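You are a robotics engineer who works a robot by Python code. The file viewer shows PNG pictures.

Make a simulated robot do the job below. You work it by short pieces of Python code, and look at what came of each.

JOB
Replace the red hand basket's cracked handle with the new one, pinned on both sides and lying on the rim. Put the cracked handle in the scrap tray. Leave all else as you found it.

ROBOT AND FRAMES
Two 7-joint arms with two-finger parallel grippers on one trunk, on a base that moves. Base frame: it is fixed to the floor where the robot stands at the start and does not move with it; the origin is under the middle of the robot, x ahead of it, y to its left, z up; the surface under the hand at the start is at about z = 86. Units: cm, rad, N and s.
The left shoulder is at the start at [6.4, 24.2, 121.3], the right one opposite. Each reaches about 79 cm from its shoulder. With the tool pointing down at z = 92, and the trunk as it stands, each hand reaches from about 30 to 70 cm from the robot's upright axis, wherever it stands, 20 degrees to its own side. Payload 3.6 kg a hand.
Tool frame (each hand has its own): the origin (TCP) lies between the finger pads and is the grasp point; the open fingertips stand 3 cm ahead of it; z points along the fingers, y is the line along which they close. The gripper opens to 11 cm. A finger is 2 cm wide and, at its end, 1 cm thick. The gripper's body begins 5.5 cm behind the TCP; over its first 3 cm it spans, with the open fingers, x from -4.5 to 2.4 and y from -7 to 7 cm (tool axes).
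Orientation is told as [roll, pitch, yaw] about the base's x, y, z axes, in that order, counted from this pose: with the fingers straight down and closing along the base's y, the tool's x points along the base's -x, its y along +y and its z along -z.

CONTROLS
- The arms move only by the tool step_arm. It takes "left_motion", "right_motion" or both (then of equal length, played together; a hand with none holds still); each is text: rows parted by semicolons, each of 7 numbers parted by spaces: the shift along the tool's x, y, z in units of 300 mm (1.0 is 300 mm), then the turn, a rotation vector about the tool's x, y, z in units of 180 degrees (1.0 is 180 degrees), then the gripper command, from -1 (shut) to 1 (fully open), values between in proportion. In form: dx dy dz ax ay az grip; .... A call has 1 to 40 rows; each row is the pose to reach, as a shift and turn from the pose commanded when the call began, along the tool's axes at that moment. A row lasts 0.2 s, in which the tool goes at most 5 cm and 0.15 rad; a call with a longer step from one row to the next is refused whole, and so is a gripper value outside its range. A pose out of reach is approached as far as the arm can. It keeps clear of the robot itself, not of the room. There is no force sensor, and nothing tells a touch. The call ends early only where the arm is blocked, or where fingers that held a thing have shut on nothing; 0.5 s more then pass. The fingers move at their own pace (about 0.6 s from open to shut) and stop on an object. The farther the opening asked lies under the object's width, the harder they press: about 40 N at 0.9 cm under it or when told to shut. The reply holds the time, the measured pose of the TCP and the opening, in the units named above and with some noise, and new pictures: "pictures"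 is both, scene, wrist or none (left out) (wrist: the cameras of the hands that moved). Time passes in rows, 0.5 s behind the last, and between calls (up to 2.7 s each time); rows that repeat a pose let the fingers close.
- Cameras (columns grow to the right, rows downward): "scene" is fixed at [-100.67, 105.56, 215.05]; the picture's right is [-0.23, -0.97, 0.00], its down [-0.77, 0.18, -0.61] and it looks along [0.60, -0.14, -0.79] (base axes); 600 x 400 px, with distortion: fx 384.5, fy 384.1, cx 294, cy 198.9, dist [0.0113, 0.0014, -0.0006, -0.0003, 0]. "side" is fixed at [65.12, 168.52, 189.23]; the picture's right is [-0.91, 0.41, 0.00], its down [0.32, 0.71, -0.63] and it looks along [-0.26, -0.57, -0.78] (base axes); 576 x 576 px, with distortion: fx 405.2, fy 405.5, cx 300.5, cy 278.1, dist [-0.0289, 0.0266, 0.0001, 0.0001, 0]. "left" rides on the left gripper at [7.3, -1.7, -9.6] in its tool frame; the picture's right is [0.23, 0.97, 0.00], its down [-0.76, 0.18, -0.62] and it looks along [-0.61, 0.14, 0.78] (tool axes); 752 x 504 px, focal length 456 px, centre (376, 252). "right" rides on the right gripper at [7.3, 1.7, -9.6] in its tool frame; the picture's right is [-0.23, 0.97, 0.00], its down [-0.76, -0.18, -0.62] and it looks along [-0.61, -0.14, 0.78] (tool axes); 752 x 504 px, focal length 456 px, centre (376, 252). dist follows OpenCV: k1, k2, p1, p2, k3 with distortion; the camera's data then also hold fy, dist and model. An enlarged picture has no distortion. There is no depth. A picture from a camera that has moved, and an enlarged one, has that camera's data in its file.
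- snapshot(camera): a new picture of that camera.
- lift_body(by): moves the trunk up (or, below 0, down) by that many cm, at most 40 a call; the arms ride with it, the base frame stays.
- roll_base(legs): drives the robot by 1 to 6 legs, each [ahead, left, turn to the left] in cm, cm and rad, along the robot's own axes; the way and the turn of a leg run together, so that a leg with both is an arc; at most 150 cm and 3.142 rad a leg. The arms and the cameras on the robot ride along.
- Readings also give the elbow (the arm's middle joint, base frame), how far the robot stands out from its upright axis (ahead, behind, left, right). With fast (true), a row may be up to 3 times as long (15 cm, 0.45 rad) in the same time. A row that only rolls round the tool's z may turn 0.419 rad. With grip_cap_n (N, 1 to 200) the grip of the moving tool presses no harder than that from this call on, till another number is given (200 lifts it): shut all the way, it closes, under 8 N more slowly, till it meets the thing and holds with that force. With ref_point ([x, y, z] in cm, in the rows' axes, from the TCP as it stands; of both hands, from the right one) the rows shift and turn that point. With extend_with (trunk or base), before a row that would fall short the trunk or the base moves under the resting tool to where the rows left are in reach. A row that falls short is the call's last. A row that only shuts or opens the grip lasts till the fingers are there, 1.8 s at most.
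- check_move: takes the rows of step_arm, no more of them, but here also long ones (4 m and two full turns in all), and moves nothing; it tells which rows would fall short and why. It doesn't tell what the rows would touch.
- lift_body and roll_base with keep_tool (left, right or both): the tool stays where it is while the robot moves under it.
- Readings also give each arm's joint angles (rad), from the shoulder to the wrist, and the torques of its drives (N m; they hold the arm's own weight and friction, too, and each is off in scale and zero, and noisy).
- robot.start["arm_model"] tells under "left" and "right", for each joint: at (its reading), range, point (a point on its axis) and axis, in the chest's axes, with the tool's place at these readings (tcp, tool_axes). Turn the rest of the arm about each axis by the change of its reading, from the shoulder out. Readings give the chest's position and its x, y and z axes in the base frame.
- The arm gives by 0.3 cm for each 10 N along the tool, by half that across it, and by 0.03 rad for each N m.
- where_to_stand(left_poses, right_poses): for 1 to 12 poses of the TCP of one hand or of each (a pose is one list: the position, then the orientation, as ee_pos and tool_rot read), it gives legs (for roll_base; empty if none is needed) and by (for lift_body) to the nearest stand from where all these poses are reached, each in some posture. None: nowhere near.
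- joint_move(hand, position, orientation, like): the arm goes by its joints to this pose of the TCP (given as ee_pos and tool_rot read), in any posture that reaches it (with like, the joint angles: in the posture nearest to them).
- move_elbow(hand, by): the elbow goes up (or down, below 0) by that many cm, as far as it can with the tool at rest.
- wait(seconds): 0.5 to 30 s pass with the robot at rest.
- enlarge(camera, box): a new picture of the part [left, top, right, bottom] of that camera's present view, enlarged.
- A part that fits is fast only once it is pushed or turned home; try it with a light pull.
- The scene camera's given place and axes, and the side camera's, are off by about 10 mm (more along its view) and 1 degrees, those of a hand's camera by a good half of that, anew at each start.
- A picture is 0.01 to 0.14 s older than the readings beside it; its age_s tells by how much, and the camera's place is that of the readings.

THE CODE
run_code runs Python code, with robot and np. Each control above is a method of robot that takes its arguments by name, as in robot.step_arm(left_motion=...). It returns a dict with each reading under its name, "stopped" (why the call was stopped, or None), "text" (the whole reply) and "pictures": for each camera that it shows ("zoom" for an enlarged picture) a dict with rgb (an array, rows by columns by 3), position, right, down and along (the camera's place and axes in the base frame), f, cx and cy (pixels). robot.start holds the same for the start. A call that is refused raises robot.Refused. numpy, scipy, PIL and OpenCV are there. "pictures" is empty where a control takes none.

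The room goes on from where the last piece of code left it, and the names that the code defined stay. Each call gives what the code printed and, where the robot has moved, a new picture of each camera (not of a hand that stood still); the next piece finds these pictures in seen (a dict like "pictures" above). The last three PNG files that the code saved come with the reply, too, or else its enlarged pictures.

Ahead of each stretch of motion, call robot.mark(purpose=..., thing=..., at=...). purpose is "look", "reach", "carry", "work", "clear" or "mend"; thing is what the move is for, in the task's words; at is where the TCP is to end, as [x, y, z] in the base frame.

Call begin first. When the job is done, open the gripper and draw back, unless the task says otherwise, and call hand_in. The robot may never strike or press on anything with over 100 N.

Request:
begin()

```text
The code runs in /workdir/runs/start0.
clock: 0.0
left_ee_pos: [36.18, 44.03, 114.76]
left_tool_rot: [0.001, 0.001, 0.002]
left_finger_gap: 11.0
left_joint angles: [1.347, 1.454, -0.771, 1.979, 2.848, -2.674, 1.669]
left_joint torques: [6.96, 3.66, 5.42, -0.71, 0.04, -0.01, 0.0]
left_elbow: [12.25, 54.96, 121.49]
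right_ee_pos: [40.98, 3.86, 116.67]
right_tool_rot: [0.0, 0.0, -0.001]
right_finger_gap: 11.02
right_joint angles: [2.18, 0.099, -1.674, 1.562, -1.674, 1.854, -2.302]
right_joint torques: [14.84, 3.39, 4.43, -5.31, 0.02, 0.13, 0.01]
right_elbow: [34.32, -24.35, 135.81]
trunk travel left (down, up): [-32.8, 43.5]
robot x, y, heading: [0.05, 0.09, 0.002]
stands out: [46.9, 28.5, 61.6, 30.7]
chest position: [4.43, 0.02, 121.62]
chest axes: [[0.9923, 0.0, -0.1236], [0.0, 1.0, -0.0002], [0.1236, 0.0002, 0.9923]]
at 0 s; pictures: scene, right, left, side
```

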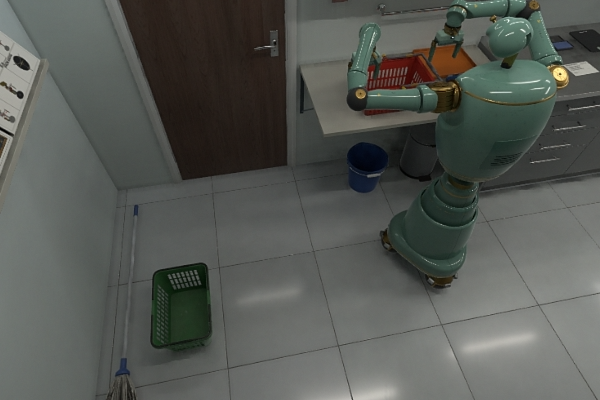

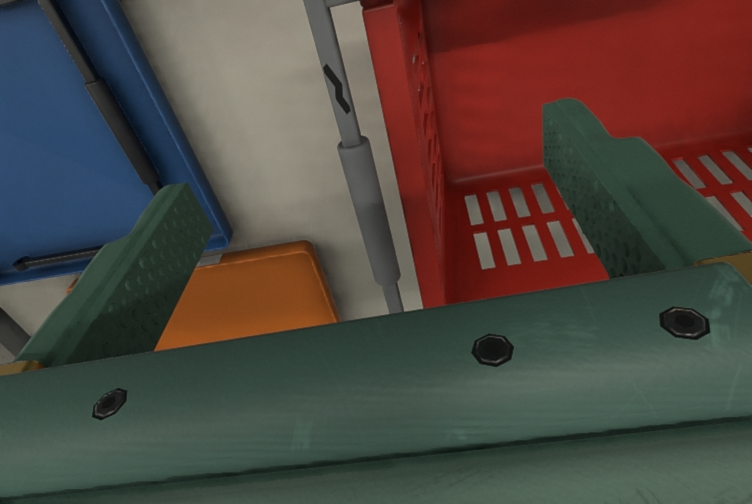

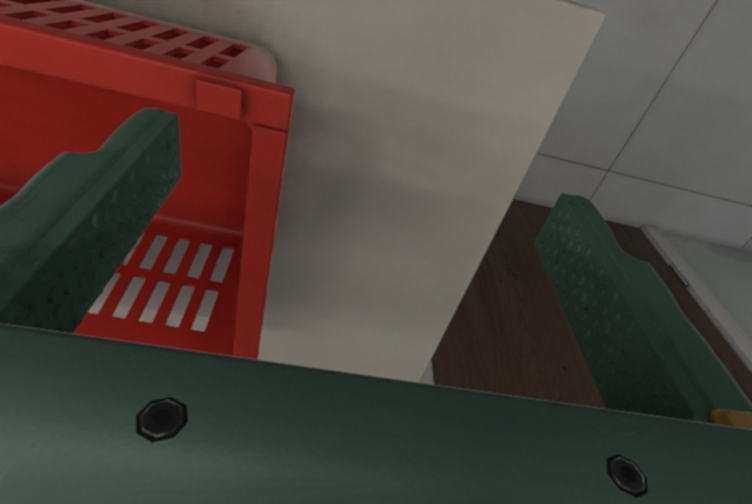

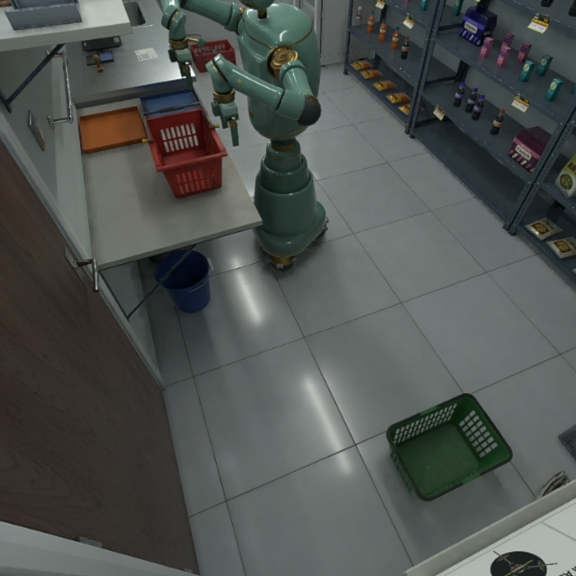

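```python
from PIL import Image
import os
def save(p,name):
    Image.fromarray(np.asarray(p['rgb']).astype('uint8')).save(name)
r=robot.enlarge(camera='side',box=[120,80,240,200]); save(r['pictures']['zoom'],'a.png'); print({k:v for k,v in r['pictures']['zoom'].items() if k!='rgb'}, r['pictures']['zoom']['rgb'].shape)
r=robot.enlarge(camera='scene',box=[350,25,490,125]); save(r['pictures']['zoom'],'b.png')
r=robot.enlarge(camera='side',box=[60,20,260,220]); save(r['pictures']['zoom'],'c.png')
print(robot.start.keys())
print(robot.start['arm_model'])
for k,p in robot.start['pictures'].items(): print(k,{a:b for a,b in p.items() if a!='rgb'})
```

```text
{'position': array([ 65.12, 168.52, 189.23]), 'right': array([-0.911 ,  0.4125,  0.    ]), 'down': array([ 0.3207,  0.7084, -0.6287]), 'along': array([-0.2593, -0.5728, -0.7776]), 'f': 1923.5, 'cx': 863.7, 'cy': 946.9, 'age_s': 0.026} (576, 576, 3)
dict_keys(['stopped', 'text', 'clock', 'left_ee_pos', 'left_tool_rot', 'left_finger_gap', 'left_joint angles', 'left_joint torques', 'left_elbow', 'right_ee_pos', 'right_tool_rot', 'right_finger_gap', 'right_joint angles', 'right_joint torques', 'right_elbow', 'trunk travel left (down, up)', 'robot x, y, heading', 'stands out', 'chest position', 'chest axes', 'pictures', 'arm_model'])
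{'left': {'at': [1.34739, 1.45421, -0.77109, 1.97868, 2.84925, -2.6735, 1.66888], 'range': [[-1.15192, 2.96706], [-0.40143, 2.56563], [-2.56563, 2.56563], [0.03491, 2.51327], [-2.86234, 2.86234], [-2.86234, 2.86234], [-3.00197, 3.00197]], 'point': [[1.94, 17.34, 0.02], [1.94, 24.14, 0.03], [3.0, 33.44, -0.21], [7.91, 54.89, 0.82], [15.82, 53.14, 6.1], [29.93, 43.97, 16.12], [30.6, 43.97, 10.66]], 'axis': [[0.0, -1.0, -0.0002], [0.2212, -0.0002, 0.9752], [-0.1135, -0.9932, 0.0255], [0.5404, -0.0832, -0.8373], [-0.7203, 0.4684, -0.5115], [-0.9169, 0.0838, 0.3901], [-0.1233, -0.0004, 0.9924]], 'slides': [False, False, False, False, False, False, False], 'tcp': [32.27, 43.98, -2.74], 'tool_axes': [[-0.9924, -0.0009, -0.1233], [-0.0009, 1.0, 0.0003], [0.1233, 0.0004, -0.9924]]}, 'right': {'at': [2.18009, 0.10018, -1.67429, 1.56242, -1.67447, 1.85319, -2.30226], 'range': [[-1.15192, 2.96706], [-0.40143, 2.56563], [-2.56563, 2.56563], [0.03491, 2.51327], [-2.86234, 2.86234], [-2.86234, 2.86234], [-3.00197, 3.00197]], 'point': [[1.94, -17.4, 0.02], [1.94, -24.2, 0.02], [9.58, -25.14, 5.35], [27.8, -24.43, 17.71], [31.54, -15.64, 19.16], [34.42, 3.73, 18.72], [35.11, 3.73, 13.26]], 'axis': [[0.0, -1.0, -0.0002], [0.5726, 0.0002, -0.8198], [0.8157, -0.1001, 0.5697], [-0.5611, 0.1026, 0.8214], [0.1474, 0.9888, -0.0228], [-0.5775, 0.5787, -0.5759], [0.1238, 0.0003, -0.9923]], 'slides': [False, False, False, False, False, False, False], 'tcp': [36.78, 3.73, -0.14], 'tool_axes': [[-0.9923, 0.0002, -0.1238], [0.0001, 1.0, 0.0003], [0.1238, 0.0003, -0.9923]]}}
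scene {'position': array([-100.67,  105.56,  215.05]), 'right': array([-0.2315, -0.9728,  0.    ]), 'down': array([-0.768 ,  0.1827, -0.6138]), 'along': array([ 0.5972, -0.1421, -0.7894]), 'f': 384.5, 'cx': 294.0, 'cy': 198.9, 'fy': 384.1, 'dist': array([ 0.0113,  0.0014, -0.0006, -0.0003,  0.    ]), 'model': 'radial', 'age_s': 0.045}
right {'position': array([ 33.91,   5.47, 126.26]), 'right': array([0.226 , 0.9741, 0.0013]), 'down': array([ 0.7619, -0.1776,  0.6229]), 'along': array([ 0.607 , -0.1398, -0.7823]), 'f': 455.7, 'cx': 376.0, 'cy': 252.0, 'age_s': 0.046}
left {'position': array([ 29.03,  42.41, 124.33]), 'right': array([-2.285e-01,  9.735e-01,  4.000e-04]), 'down': array([0.7617, 0.1785, 0.6228]), 'along': array([ 0.6062,  0.1426, -0.7824]), 'f': 455.7, 'cx': 376.0, 'cy': 252.0, 'age_s': 0.036}
side {'position': array([ 65.12, 168.52, 189.23]), 'right': array([-0.911 ,  0.4125,  0.    ]), 'down': array([ 0.3207,  0.7084, -0.6287]), 'along': array([-0.2593, -0.5728, -0.7776]), 'f': 405.2, 'cx': 300.5, 'cy': 278.1, 'fy': 405.5, 'dist': array([-0.0289,  0.0266,  0.0001,  0.0001,  0.    ]), 'model': 'radial', 'age_s': 0.026}
at 0 s; pictures: a.png, b.png, c.png
```

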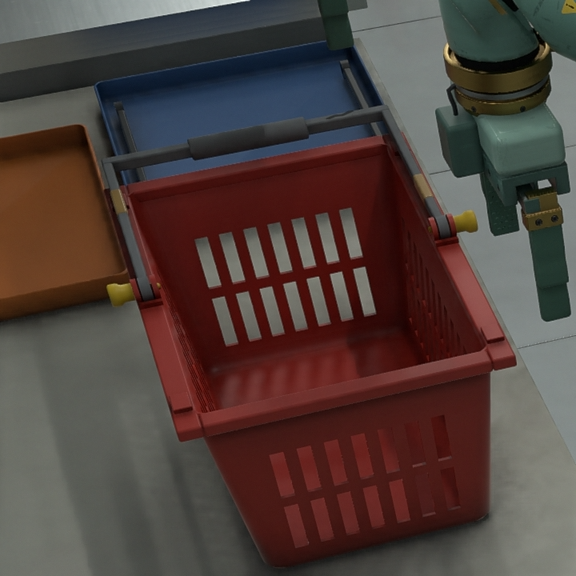

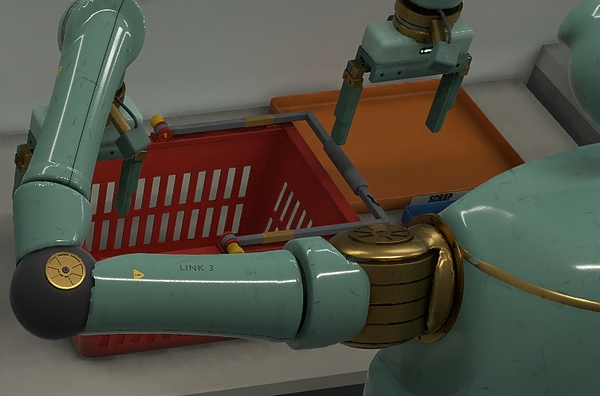

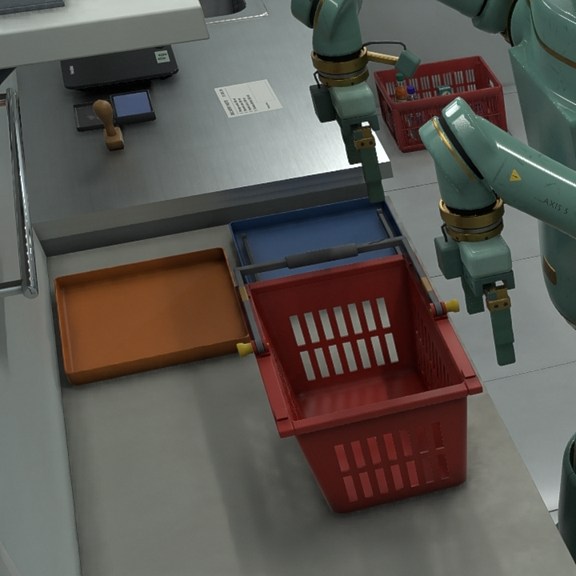

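```python
Z={}
def zoom(cam,box,name):
    r=robot.enlarge(camera=cam,box=box); p=r['pictures']['zoom']; save(p,name+'.png'); Z[name]=p; return p
zoom('side',[132,124,168,160],'a')
zoom('side',[196,108,232,144],'b')
zoom('scene',[372,40,432,80],'c')
```

```text
at 0 s; pictures: a.png, b.png, c.png
```

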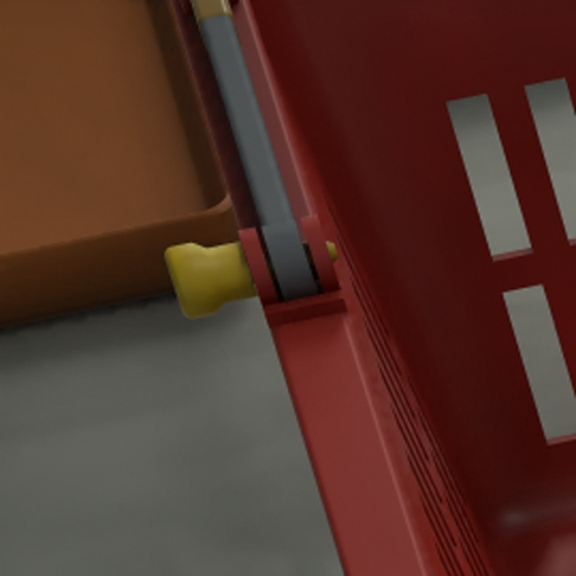

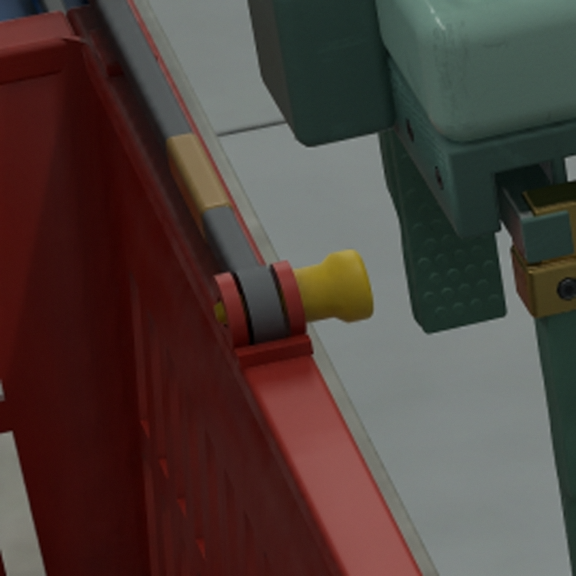

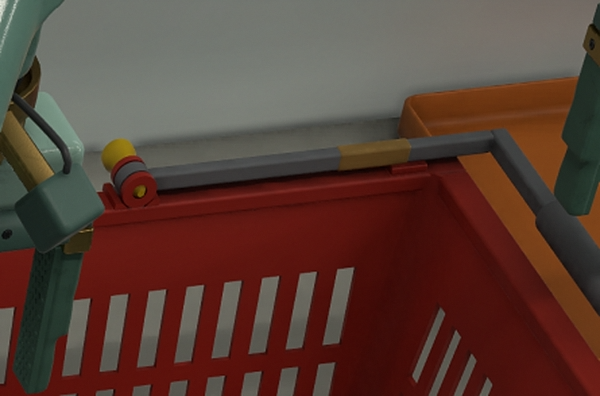

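```python
zoom('scene',[390,62,450,102],'d')
zoom('side',[126,38,166,78],'e')
zoom('right',[0,0,450,300],'f')
```

```text
at 0 s; pictures: d.png, e.png, f.png
```

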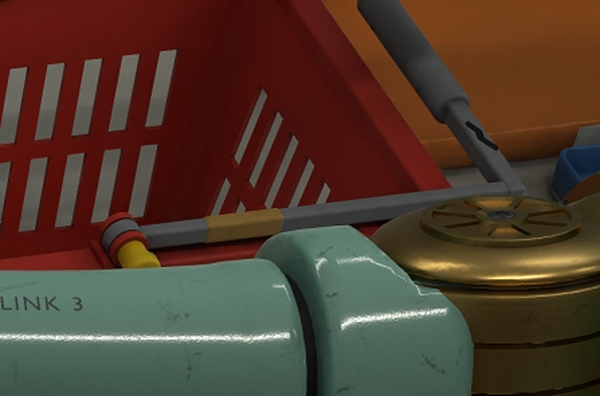

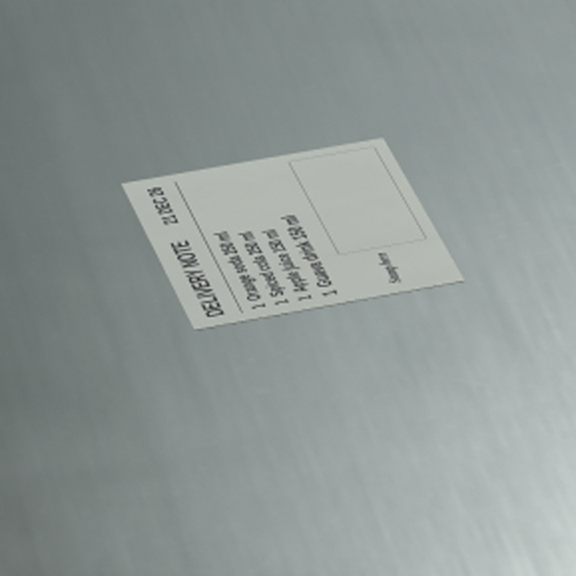

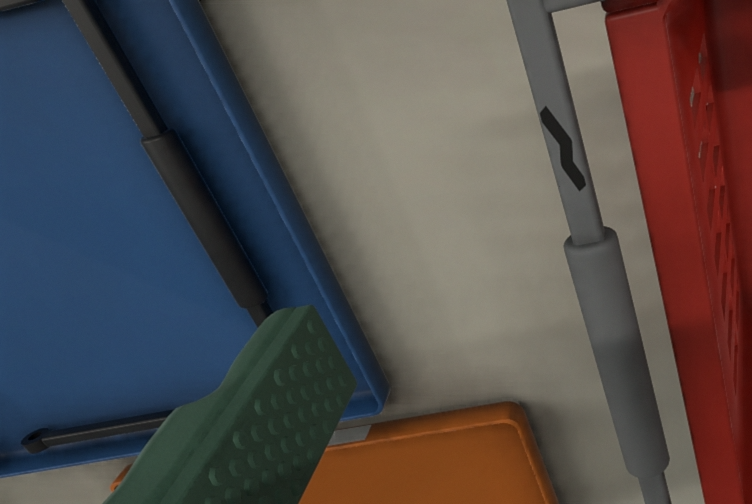

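```python
import cv2
from scipy.spatial.transform import Rotation as Rot
np.set_printoptions(precision=2,suppress=True,linewidth=160)
def ray(p,u,v):
    if 'dist' in p:
        K=np.array([[p['f'],0,p['cx']],[0,p.get('fy',p['f']),p['cy']],[0,0,1]])
        x,y=cv2.undistortPoints(np.array([[[u,v]]],float),K,np.array(p['dist']))[0,0]
    else:
        x,y=(u-p['cx'])/p['f'],(v-p['cy'])/p['f']
    d=np.array(p['right'])*x+np.array(p['down'])*y+np.array(p['along'])
    return np.array(p['position'],float),d/np.linalg.norm(d)
def tri(*obs):
    A=np.zeros((3,3));b=np.zeros(3);rs=[]
    for p,u,v in obs:
        o,d=ray(p,u,v);M=np.eye(3)-np.outer(d,d);A+=M;b+=M@o;rs.append((o,M))
    X=np.linalg.solve(A,b)
    return X,[round(float(np.linalg.norm(M@(X-o))),2) for o,M in rs]
def onz(p,u,v,z):
    o,d=ray(p,u,v);return o+d*(z-o[2])/d[2]
def proj(p,X):
    d=np.array(X,float)-np.array(p['position']);z=d@np.array(p['along'])
    return np.array([p['cx']+p['f']*(d@np.array(p['right']))/z,p['cy']+p['f']*(d@np.array(p['down']))/z])
S=robot.start['pictures']
zs=zoom('side',[120,80,240,200],'g'); zc=zoom('scene',[350,25,490,125],'h'); zs2=zoom('side',[60,20,260,220],'i')
print('far pin head',tri((Z['a'],190,279),(Z['c'],118,155)))
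print('far pin tip',tri((Z['a'],335,251),(Z['c'],140,191)))
print('far eye top',tri((Z['a'],290,255),(Z['c'],130,172)))
print('near eye top',tri((Z['b'],260,295),(Z['d'],121,230)))
print('near head',tri((Z['b'],350,285),(Z['d'],142,266)))
print('handle far corner',tri((zs,108,164),(Z['c'],498,140)))
print('handle near corner',tri((zs,384,112),(Z['d'],513,190),(Z['f'],530,-2)))
print('grip near end',tri((zs,305,128),(Z['d'],453,103),(Z['f'],590,240)))
print('grip far end',tri((zs,190,150),(Z['c'],550,210),(Z['f'],645,470)))
print('basket near left corner', tri((zs,516,357),(S['left'],293,90)))
for n,(u,v) in {'blue near-right':(385,198),'blue far-right':(230,222),'orange near-right':(224,249),'orange far-right':(55,277),'orange far-left':(66,375),'orange near-left':(250,338)}.items():
    print(n,onz(zs2,u,v,89))
print('blue far-left corner',onz(Z['f'],385,413,88.5),'orange',onz(Z['f'],520,402,88.5))
print('new handle far eye',onz(Z['f'],35,440,87),'grip',onz(Z['f'],158,135,87),onz(Z['f'],255,305,87),'corner',onz(Z['f'],68,-10,87))
print('table corner',tri((S['left'],605,14),(S['side'],262,221),(S['scene'],324,133)))
```

```text
far pin head (array([ 63.28,  19.44, 103.43]), [0.57, 0.57])
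far pin tip (array([ 59.77,  19.66, 103.48]), [0.63, 0.63])
far eye top (array([ 60.86,  19.89, 103.86]), [0.7, 0.7])
near eye top (array([ 36.8 ,  21.  , 104.09]), [0.74, 0.74])
near head (array([ 34.42,  20.86, 103.72]), [0.73, 0.73])
handle far corner (array([ 59.99,  -0.37, 103.58]), [0.43, 0.43])
handle near corner (array([ 36.33,   1.55, 104.01]), [0.51, 1.01, 0.89])
grip near end (array([ 43.23,   1.41, 104.21]), [0.63, 1.04, 0.76])
grip far end (array([ 53.02,   1.07, 104.24]), [0.61, 0.98, 0.69])
basket near left corner (array([ 36.82,  40.45, 102.8 ]), [0.31, 0.31])
blue near-right [ 30.04 -42.67  89.  ]
blue far-right [ 57.05 -45.32  89.  ]
orange near-right [ 59.69 -36.33  89.  ]
orange far-right [ 86.76 -38.63  89.  ]
orange far-left [87.98 -8.43 89.  ]
orange near-left [60.91 -7.1  89.  ]
blue far-left corner [ 59.11 -16.02  88.5 ] orange [60.2  -7.49 88.5 ]
new handle far eye [ 56.91 -40.71  87.  ] grip [ 40.9  -20.57  87.  ] [ 50.91 -20.93  87.  ] corner [ 34.23 -20.66  87.  ]
table corner (array([32.32, 60.29, 86.25]), [0.58, 1.28, 1.57])
at 0 s; pictures: g.png, h.png, i.png
```

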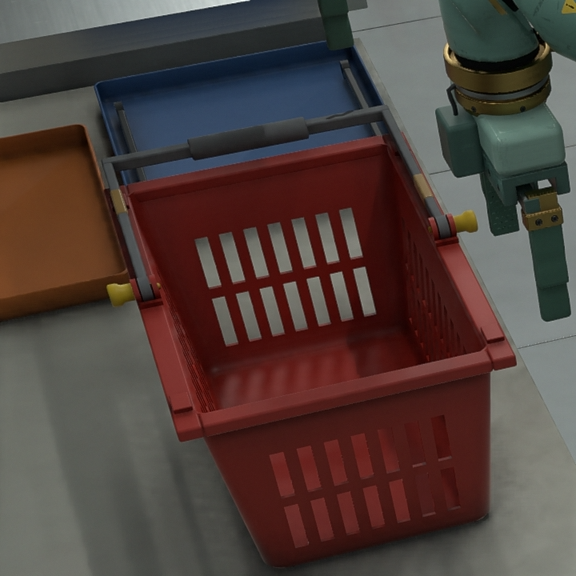

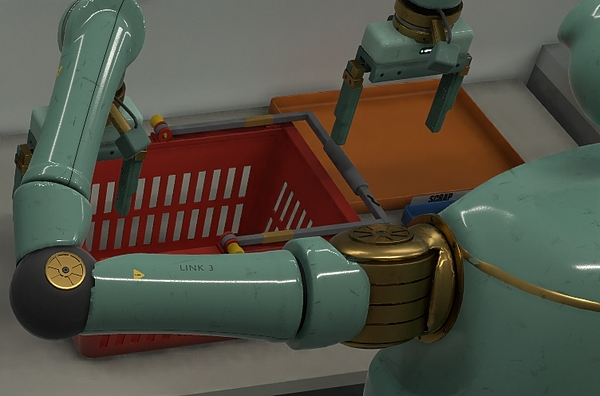

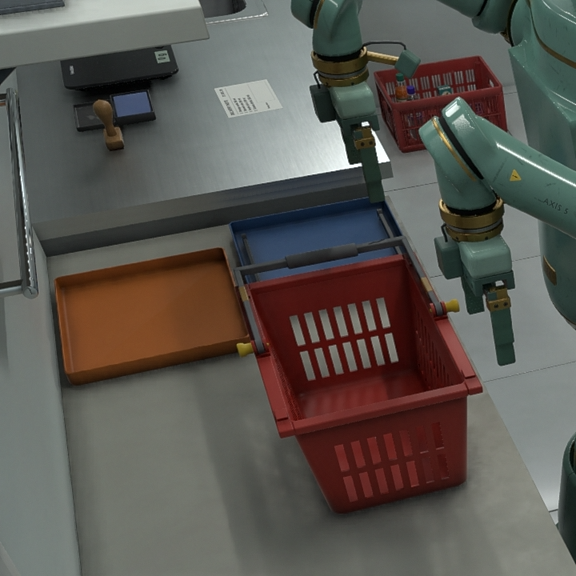

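```python
def mont(ps,name,cols=2):
    ims=[np.asarray(p['rgb'] if isinstance(p,dict) else p).astype('uint8') for p in ps]
    h=max(i.shape[0] for i in ims);w=max(i.shape[1] for i in ims);rows=(len(ims)+cols-1)//cols
    M=np.zeros((rows*h,cols*w,3),'uint8')
    for k,i in enumerate(ims): M[(k//cols)*h:(k//cols)*h+i.shape[0],(k%cols)*w:(k%cols)*w+i.shape[1]]=i
    Image.fromarray(M).save(name)
zoom('side',[190,45,290,150],'j')
zoom('side',[140,0,230,90],'k')
zoom('scene',[405,0,495,66],'l')
for nm,kw in {'L far':dict(left_poses=[[63.3,19.5,105.5,0,0,0],[67.3,19.3,105.5,0,0,0]]),
 'L far tilt':dict(left_poses=[[62.6,19.5,105.5,0,-0.35,0],[66.6,19.3,105.5,0,-0.35,0]]),
 'L near':dict(left_poses=[[34.4,21,105.5,0,0,0],[30.4,21,105.5,0,0,0]]),
 'R scrap':dict(right_poses=[[73.5,-33,90,0,0,0]]),
 'R scrap tilt':dict(right_poses=[[71,-33,90,0,-0.5,0]]),
 'R new':dict(right_poses=[[46,-21,90,0,0,0],[49,40,106,0,0,0]]),
 'R new180':dict(right_poses=[[46,-21,90,0,0,0],[48,1,106,0,0,3.1]]),
 'R rim':dict(right_poses=[[37,12,103,0,0,1.55]])}.items():
    print(nm,robot.where_to_stand(**kw)['text'])
print('bin',onz(S['scene'],418,178,0),'bucket',onz(S['scene'],364,192,0), 'wheel',onz(S['scene'],386,245,0),onz(S['scene'],440,287,0))
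```

```text
L far legs: [[15.0, 0.0, 0.0]]
by: 0.0
L far tilt legs: [[7.5, 0.0, 0.0]]
by: 0.0
L near legs: []
by: 0.0
R scrap legs: [[22.5, -15.0, 0.0]]
by: 0.0
R scrap tilt legs: [[7.5, 0.0, 0.0]]
by: -10.0
R new legs: [[15.0, 30.0, 0.0]]
by: 0.0
R new180 legs: []
by: 0.0
R rim legs: []
by: 0.0
bin [ 59.84 -26.82   0.  ] bucket [56.49 16.48  0.  ] wheel [11.38 17.64  0.  ] [-23.55  -2.9    0.  ]
at 0 s; pictures: scene, side, j.png, k.png, l.png
```

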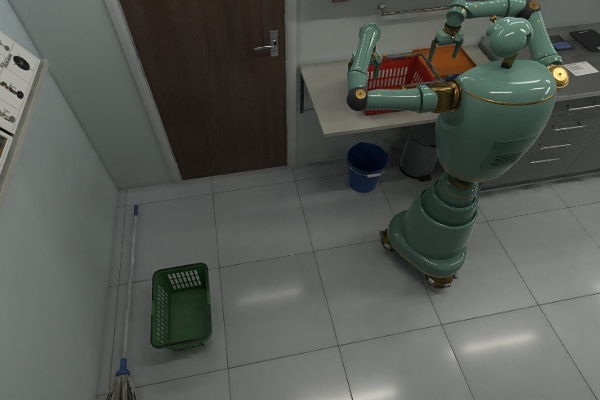

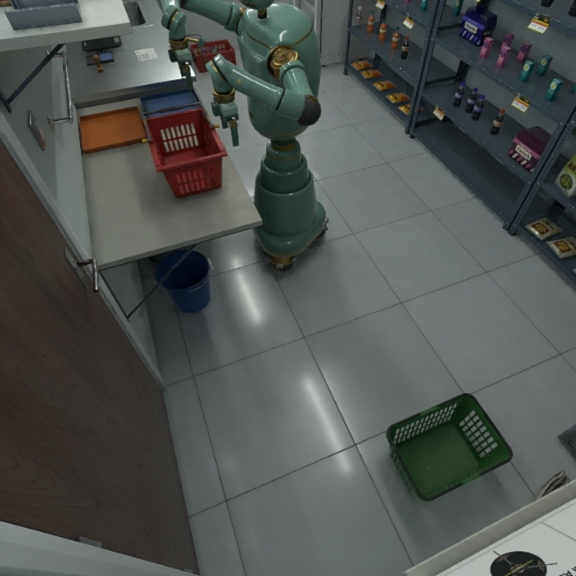

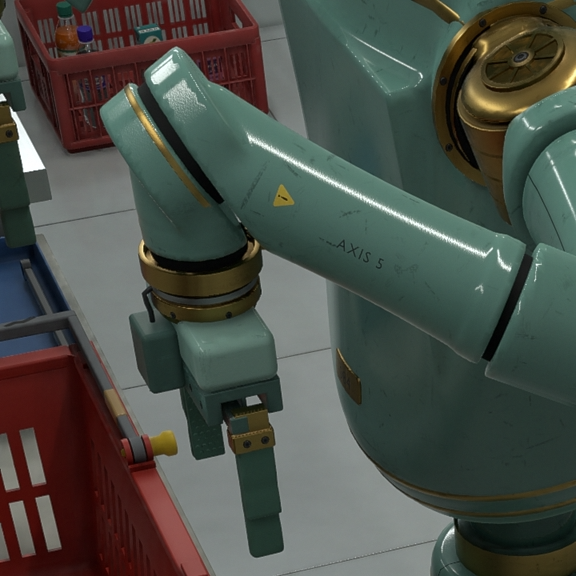

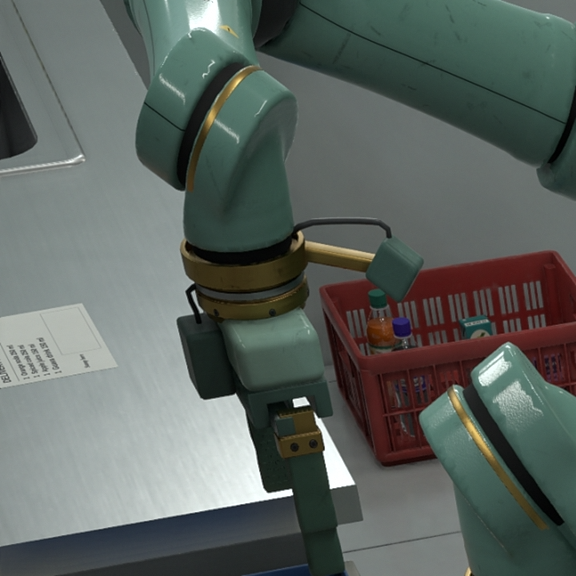

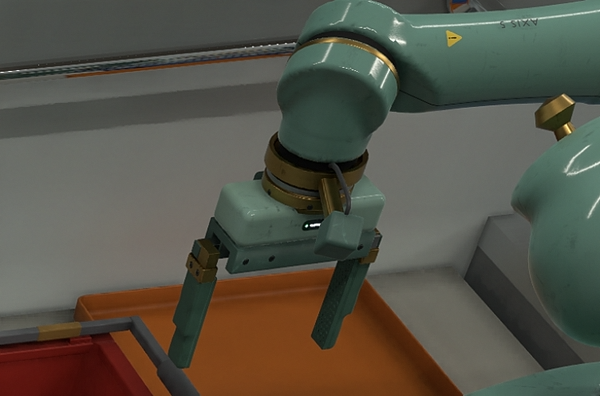

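```python
from scipy.optimize import least_squares
AM=robot.start['arm_model']
R0=np.diag([-1.,1,-1])
def RPY(r,p,y): return Rot.from_euler('xyz',[r,p,y]).as_matrix()@R0
def toRPY(R): return Rot.from_matrix(R@R0.T).as_euler('xyz')
ST=dict(robot.start)
def chest(st=None):
    st=st or ST
    return np.array(st['chest position'],float),np.array(st['chest axes'],float).T
def fk(h,q,ch=None,full=False):
    m=AM[h];c,C=ch or chest()
    R=np.eye(3);t=np.zeros(3);pts=[]
    for i in range(7):
        a=np.array(m['axis'][i]);a=a/np.linalg.norm(a);p=np.array(m['point'][i])
        pts.append(c+C@(R@p+t))
        Ri=cv2.Rodrigues(a*(q[i]-m['at'][i]))[0]
        t=t+R@(p-Ri@p);R=R@Ri
    P=c+C@(R@np.array(m['tcp'])+t);Rt=C@R@np.array(m['tool_axes']).T
    return (P,Rt,np.array(pts)) if full else (P,Rt)
for h in ('left','right'):
    P,R,pts=fk(h,ST[h+'_joint angles'],full=True);print(P,toRPY(R),pts[3],pts[5], np.linalg.norm(pts[3]-pts[1]),np.linalg.norm(pts[5]-pts[3]))
def ik(h,P,R,q0,ch=None,w=0.02):
    lo,hi=np.array(AM[h]['range']).T
    q0=np.clip(q0,lo+1e-3,hi-1e-3)
    def f(q):
        p,r=fk(h,q,ch)
        return np.r_[(p-P),30*Rot.from_matrix(r@R.T).as_rotvec(),w*(q-q0)]
    s=least_squares(f,q0,bounds=(lo,hi),max_nfev=80)
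    return s.x,np.linalg.norm(s.fun[:6]),np.min(np.minimum(s.x-lo,hi-s.x))
for q4 in (0.035,0.3,0.6,1,1.5,2,2.5):
    q=np.array(ST['left_joint angles']);q[3]=q4;pts=fk('left',q,full=True)[2];print(q4,np.linalg.norm(pts[5]-pts[1]))
def pose(h,st=None):
    st=st or ST
    return np.array(st[h+'_ee_pos'],float),RPY(*st[h+'_tool_rot'])
def rowstr(P0,R0_,P,R,g):
    d=R0_.T@(np.array(P)-P0)/30;a=Rot.from_matrix(R0_.T@R).as_rotvec()/np.pi
    return ' '.join('%.5f'%v for v in [*d,*a,g])
P,R=pose('left')
for tgt in ([[63.3,19.5,112,0,0,0],[63.3,19.5,105.5,0,0,0],[67.3,19.5,105.5,0,0,0]],[[62.6,19.5,112,0,-.3,0],[62.6,19.5,105.5,0,-.3,0],[66.6,19.5,105.5,0,-.3,0]],[[34,21,112,0,0,0],[34,21,105.5,0,0,0],[30,21,105.5,0,0,0],[26,21,105.5,0,0,0],[22,21,105.5,0,0,0],[18,21,105.5,0,0,0]]):
    print(robot.check_move(left_motion=';'.join(rowstr(P,R,t[:3],RPY(*t[3:]),1) for t in tgt))['text'])
```

```text
[ 36.12  44.01 114.89] [ 0. -0.  0.] [ 12.39  54.91 121.44] [ 36.13  43.98 133.9 ] 31.33423657382394 28.950968485188028
[ 40.87   3.78 116.93] [-0.  0. -0.] [ 34.21 -24.37 135.76] [ 40.88   3.8  135.94] 31.33154582552289 28.945407121430744
0.035 60.09529912763807
0.3 60.20237383845627
0.6 59.052509335339025
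1 55.46859240642094
1.5 47.91118033860552
2 37.387235917544075
2.5 24.56675056548351
left hand would fall short: row 3 (row 3: the arm is stretched; short by 0.9 cm and 0.0 rad; the last pose is in reach with the trunk moved by -5.0 cm; with extend_with the robot looks for a place from which the rows are in reach)
every row is in reach
left hand would fall short: row 4, 5, 6 (row 4: joint 4 at its end (1 is at the shoulder); short by 4.2 cm and 0.0 rad; the last pose is in reach with the trunk moved by -25.0 cm; with extend_with the robot looks for a place from which the rows are in reach)
at 0 s; pictures: scene, side
```

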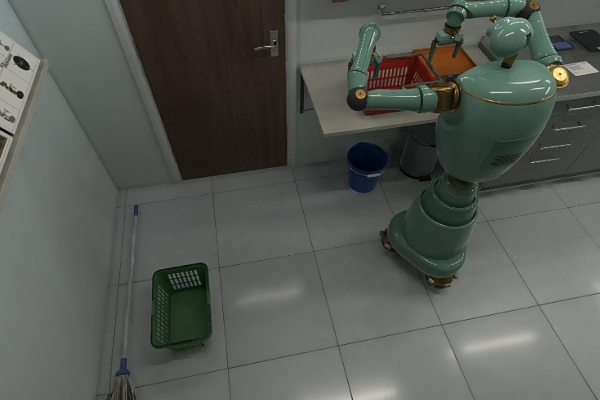

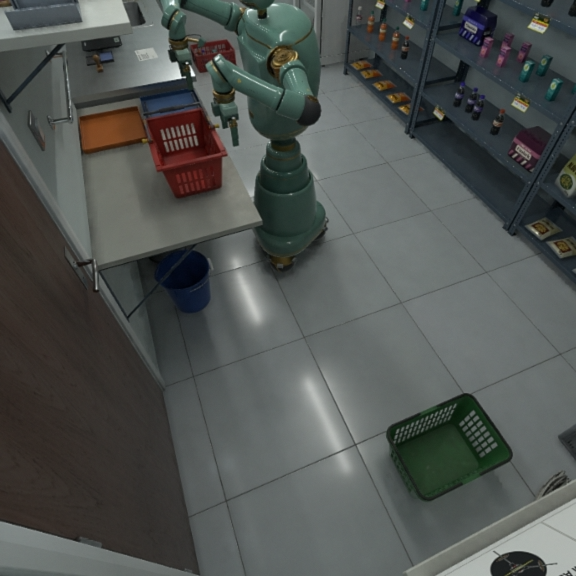

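```python
a=zoom('left',[0,90,330,340],'Lf1');b=zoom('left',[450,180,752,430],'Lf2');c=zoom('right',[0,170,300,370],'Rf1');d=zoom('right',[452,85,752,285],'Rf2')
def br(p,g=2.0): return np.clip(np.asarray(p['rgb']).astype(float)*g,0,255)
mont([br(a),br(b),br(c),br(d)],'m.png')
for p in (a,b,c,d): print(p['rgb'].shape,p['f'],p['cx'],p['cy'])
for f in ('Lf1','Lf2','Rf1','Rf2'): os.remove(f+'.png')
for h in ('left','right'):
    P,R=pose(h);p=S[h]
    print(R.T@(p['position']-P),R.T@p['right'],R.T@p['down'],R.T@p['along'])
    for y in(-5.5,5.5):
        for x in(-1,1): print(h,x,y,proj(p,P+R@np.array([x,y,3])))
```

```text
(504, 752, 3) 918.6 758.0 326.6
(504, 752, 3) 918.6 -6.0 145.2
(504, 752, 3) 1142.2 942.5 206.9
(504, 752, 3) 1142.2 -190.5 419.9
[ 7.16 -1.6  -9.56] [0.23 0.97 0.  ] [-0.76  0.18 -0.62] [-0.61  0.14  0.78]
left -1 -5.5 [195.37 178.03]
left 1 -5.5 [194.38 117.82]
left -1 5.5 [522.48 241.7 ]
left 1 5.5 [548.87 193.19]
[ 7.07  1.6  -9.59] [-0.23  0.97 -0.  ] [-0.76 -0.18 -0.62] [-0.61 -0.14  0.78]
right -1 -5.5 [227.73 239.4 ]
right 1 -5.5 [201.22 190.53]
right -1 5.5 [555.52 175.65]
right 1 5.5 [556.52 115.06]
at 0 s; pictures: m.png
```

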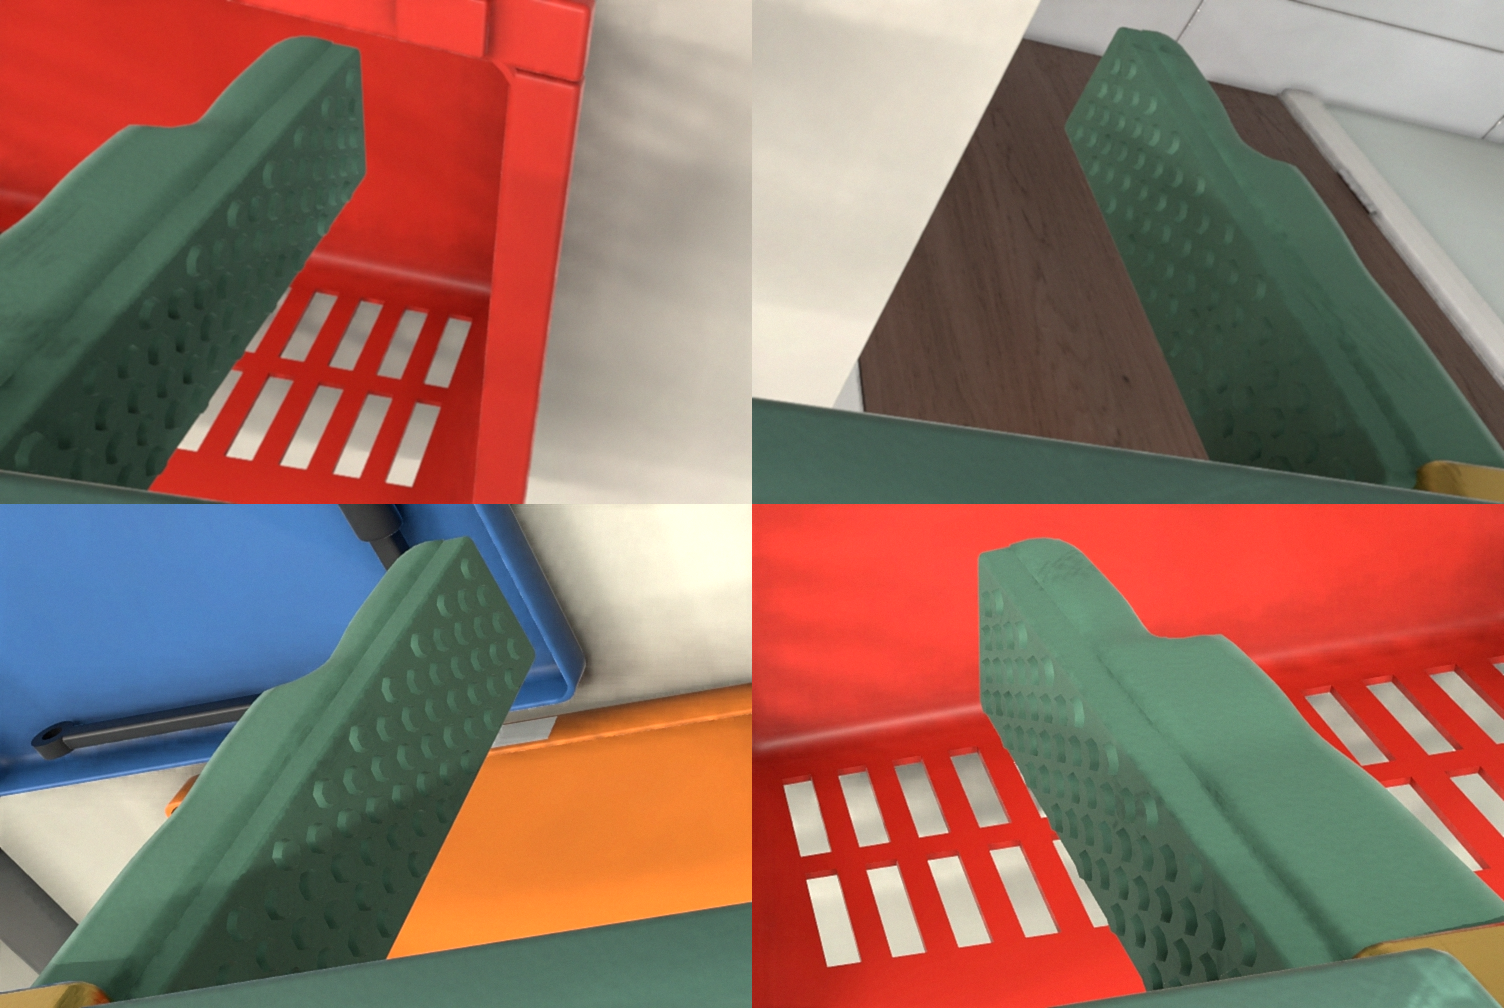

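```python
def zq(cam,box,name):
    r=robot.enlarge(camera=cam,box=[int(round(b)) for b in box]); p=dict(r['pictures']['zoom']); p['cam']=cam; Z[name]=p; return p
def grid(p,g=1.6,step=50):
    im=np.ascontiguousarray(br(p,g).astype('uint8'))
    for u in range(0,im.shape[1],step):
        for v in range(0,im.shape[0],step):
            cv2.circle(im,(u,v),1,(0,255,255),-1)
    for u in range(0,im.shape[1],100): cv2.putText(im,str(u),(u+2,12),0,0.4,(0,255,255),1)
    for v in range(100,im.shape[0],100): cv2.putText(im,str(v),(2,v+4),0,0.4,(0,255,255),1)
    return im
a=zq('side',[200,115,250,165],'s1');b=zq('side',[150,105,205,160],'s2');c=zq('side',[170,55,210,95],'s3');d=zq('side',[140,140,190,190],'s4')
mont([grid(x) for x in (a,b,c,d)],'m1.png')
a=zq('scene',[372,55,432,95],'c1');b=zq('scene',[415,30,475,70],'c2');c=zq('scene',[300,110,360,150],'c3');d=zq('side',[240,200,280,240],'s5')
mont([grid(x,2) for x in (a,b,c,d)],'m2.png')
print(robot.snapshot(camera='left').keys())
```

```text
dict_keys(['stopped', 'text', 'taken', 'pictures'])
at 0 s; pictures: m1.png, m2.png
```

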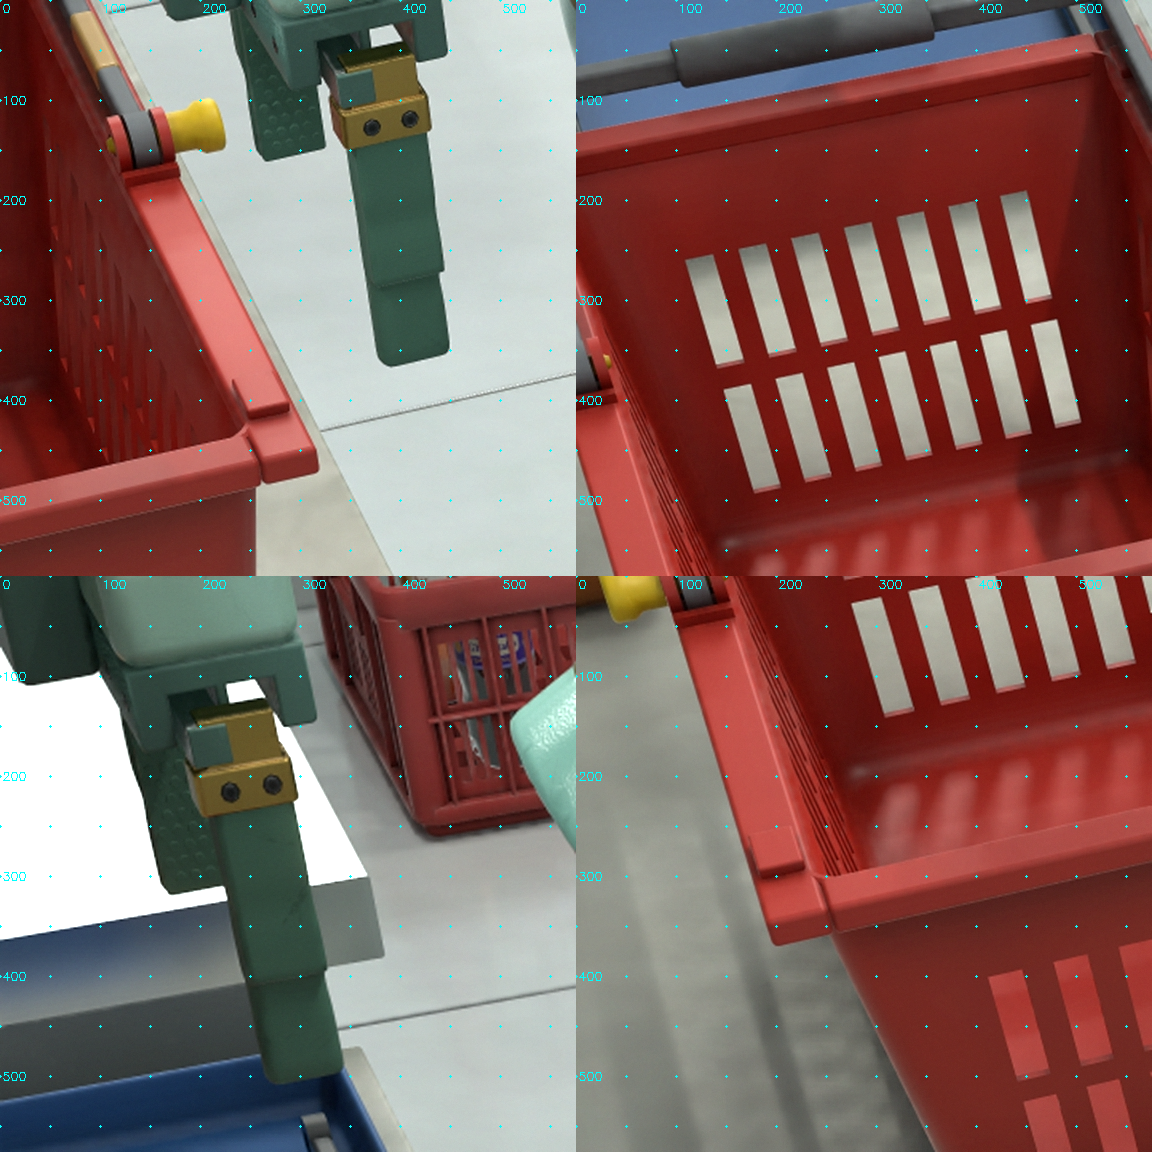

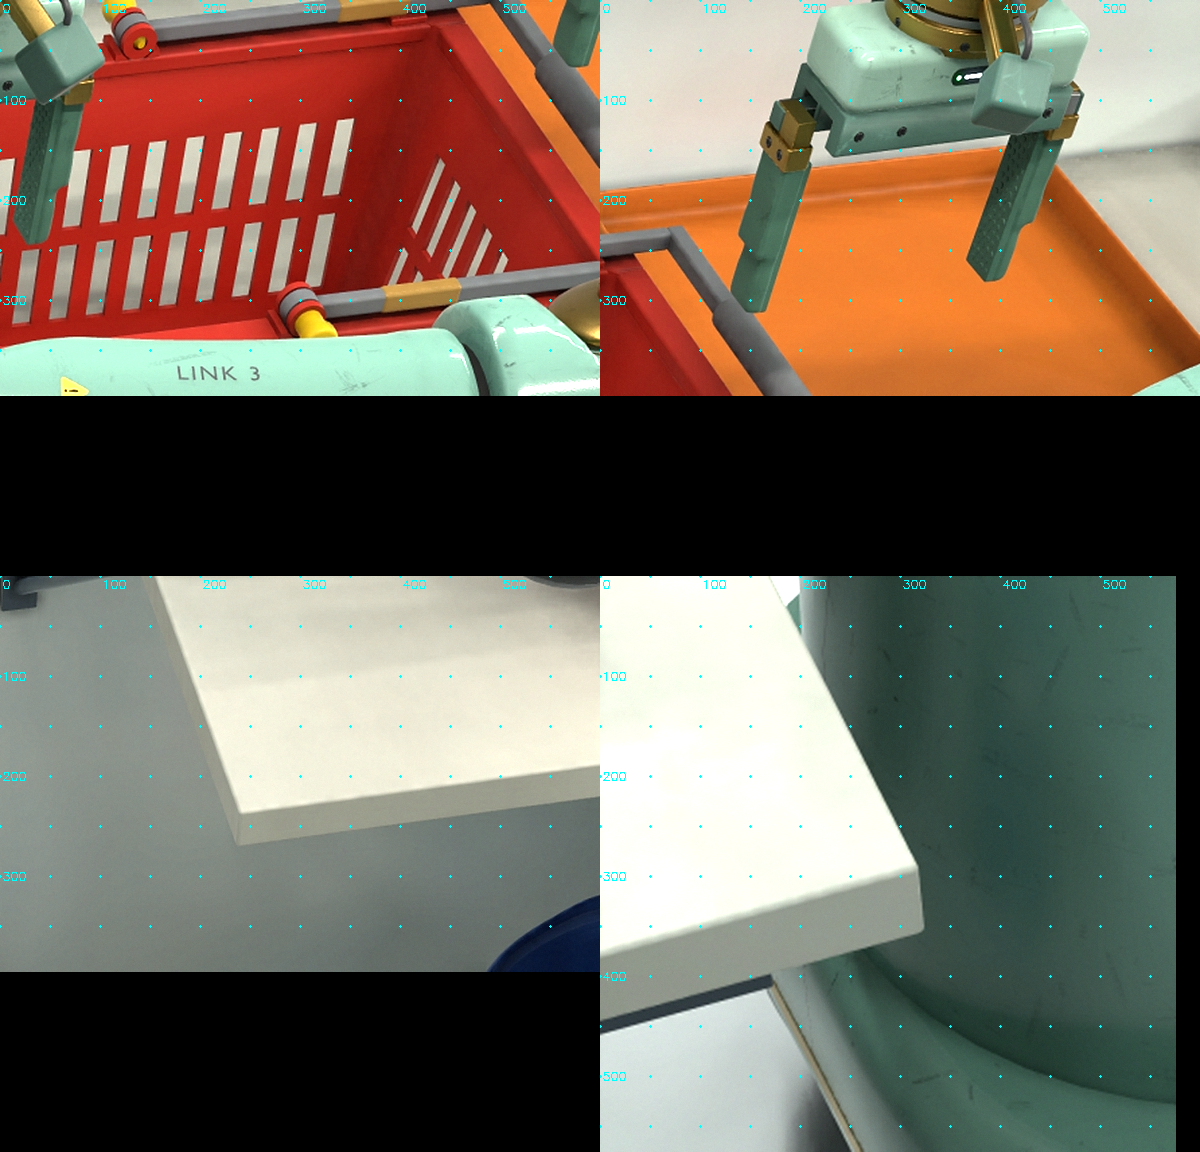

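```python
for i in range(3):
    r=robot.snapshot(camera='left');print(r['text'],{k:v for k,v in r['pictures']['left'].items() if k!='rgb'})
for n in ('Lf1','Lf2','Rf1','Rf2','f'): print(n,Z[n]['position'],Z[n]['along'].tolist())
for n,c in dict(a='side',b='side',c='scene',d='scene',f='right',g='side',h='scene',i='side',Lf1='left',Lf2='left',Rf1='right',Rf2='right').items(): Z[n]=dict(Z[n]);Z[n]['cam']=c
for c in S: Z['S'+c]=dict(S[c]);Z['S'+c]['cam']=c
a=zq('left',[170,40,320,140],'l1');b=zq('left',[550,0,670,80],'l2');c=zq('right',[290,0,440,100],'r1');d=zq('right',[430,160,610,280],'r2')
mont([grid(x,1.7) for x in (a,b,c,d)],'m1.png')
```

```text
taken {'position': array([ 29.03,  42.41, 124.33]), 'right': array([-0.23,  0.97,  0.  ]), 'down': array([0.76, 0.18, 0.62]), 'along': array([ 0.61,  0.14, -0.78]), 'f': 455.7, 'cx': 376.0, 'cy': 252.0, 'age_s': 0.036}
taken {'position': array([ 29.03,  42.41, 124.33]), 'right': array([-0.23,  0.97,  0.  ]), 'down': array([0.76, 0.18, 0.62]), 'along': array([ 0.61,  0.14, -0.78]), 'f': 455.7, 'cx': 376.0, 'cy': 252.0, 'age_s': 0.036}
taken {'position': array([ 29.03,  42.41, 124.33]), 'right': array([-0.23,  0.97,  0.  ]), 'down': array([0.76, 0.18, 0.62]), 'along': array([ 0.61,  0.14, -0.78]), 'f': 455.7, 'cx': 376.0, 'cy': 252.0, 'age_s': 0.036}
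Lf1 [ 29.03  42.41 124.33] [0.6062, 0.1426, -0.7824]
Lf2 [ 29.03  42.41 124.33] [0.6062, 0.1426, -0.7824]
Rf1 [ 33.91   5.47 126.26] [0.607, -0.1398, -0.7823]
Rf2 [ 33.91   5.47 126.26] [0.607, -0.1398, -0.7823]
f [ 33.91   5.47 126.26] [0.607, -0.1398, -0.7823]
at 0 s; pictures: m1.png
```

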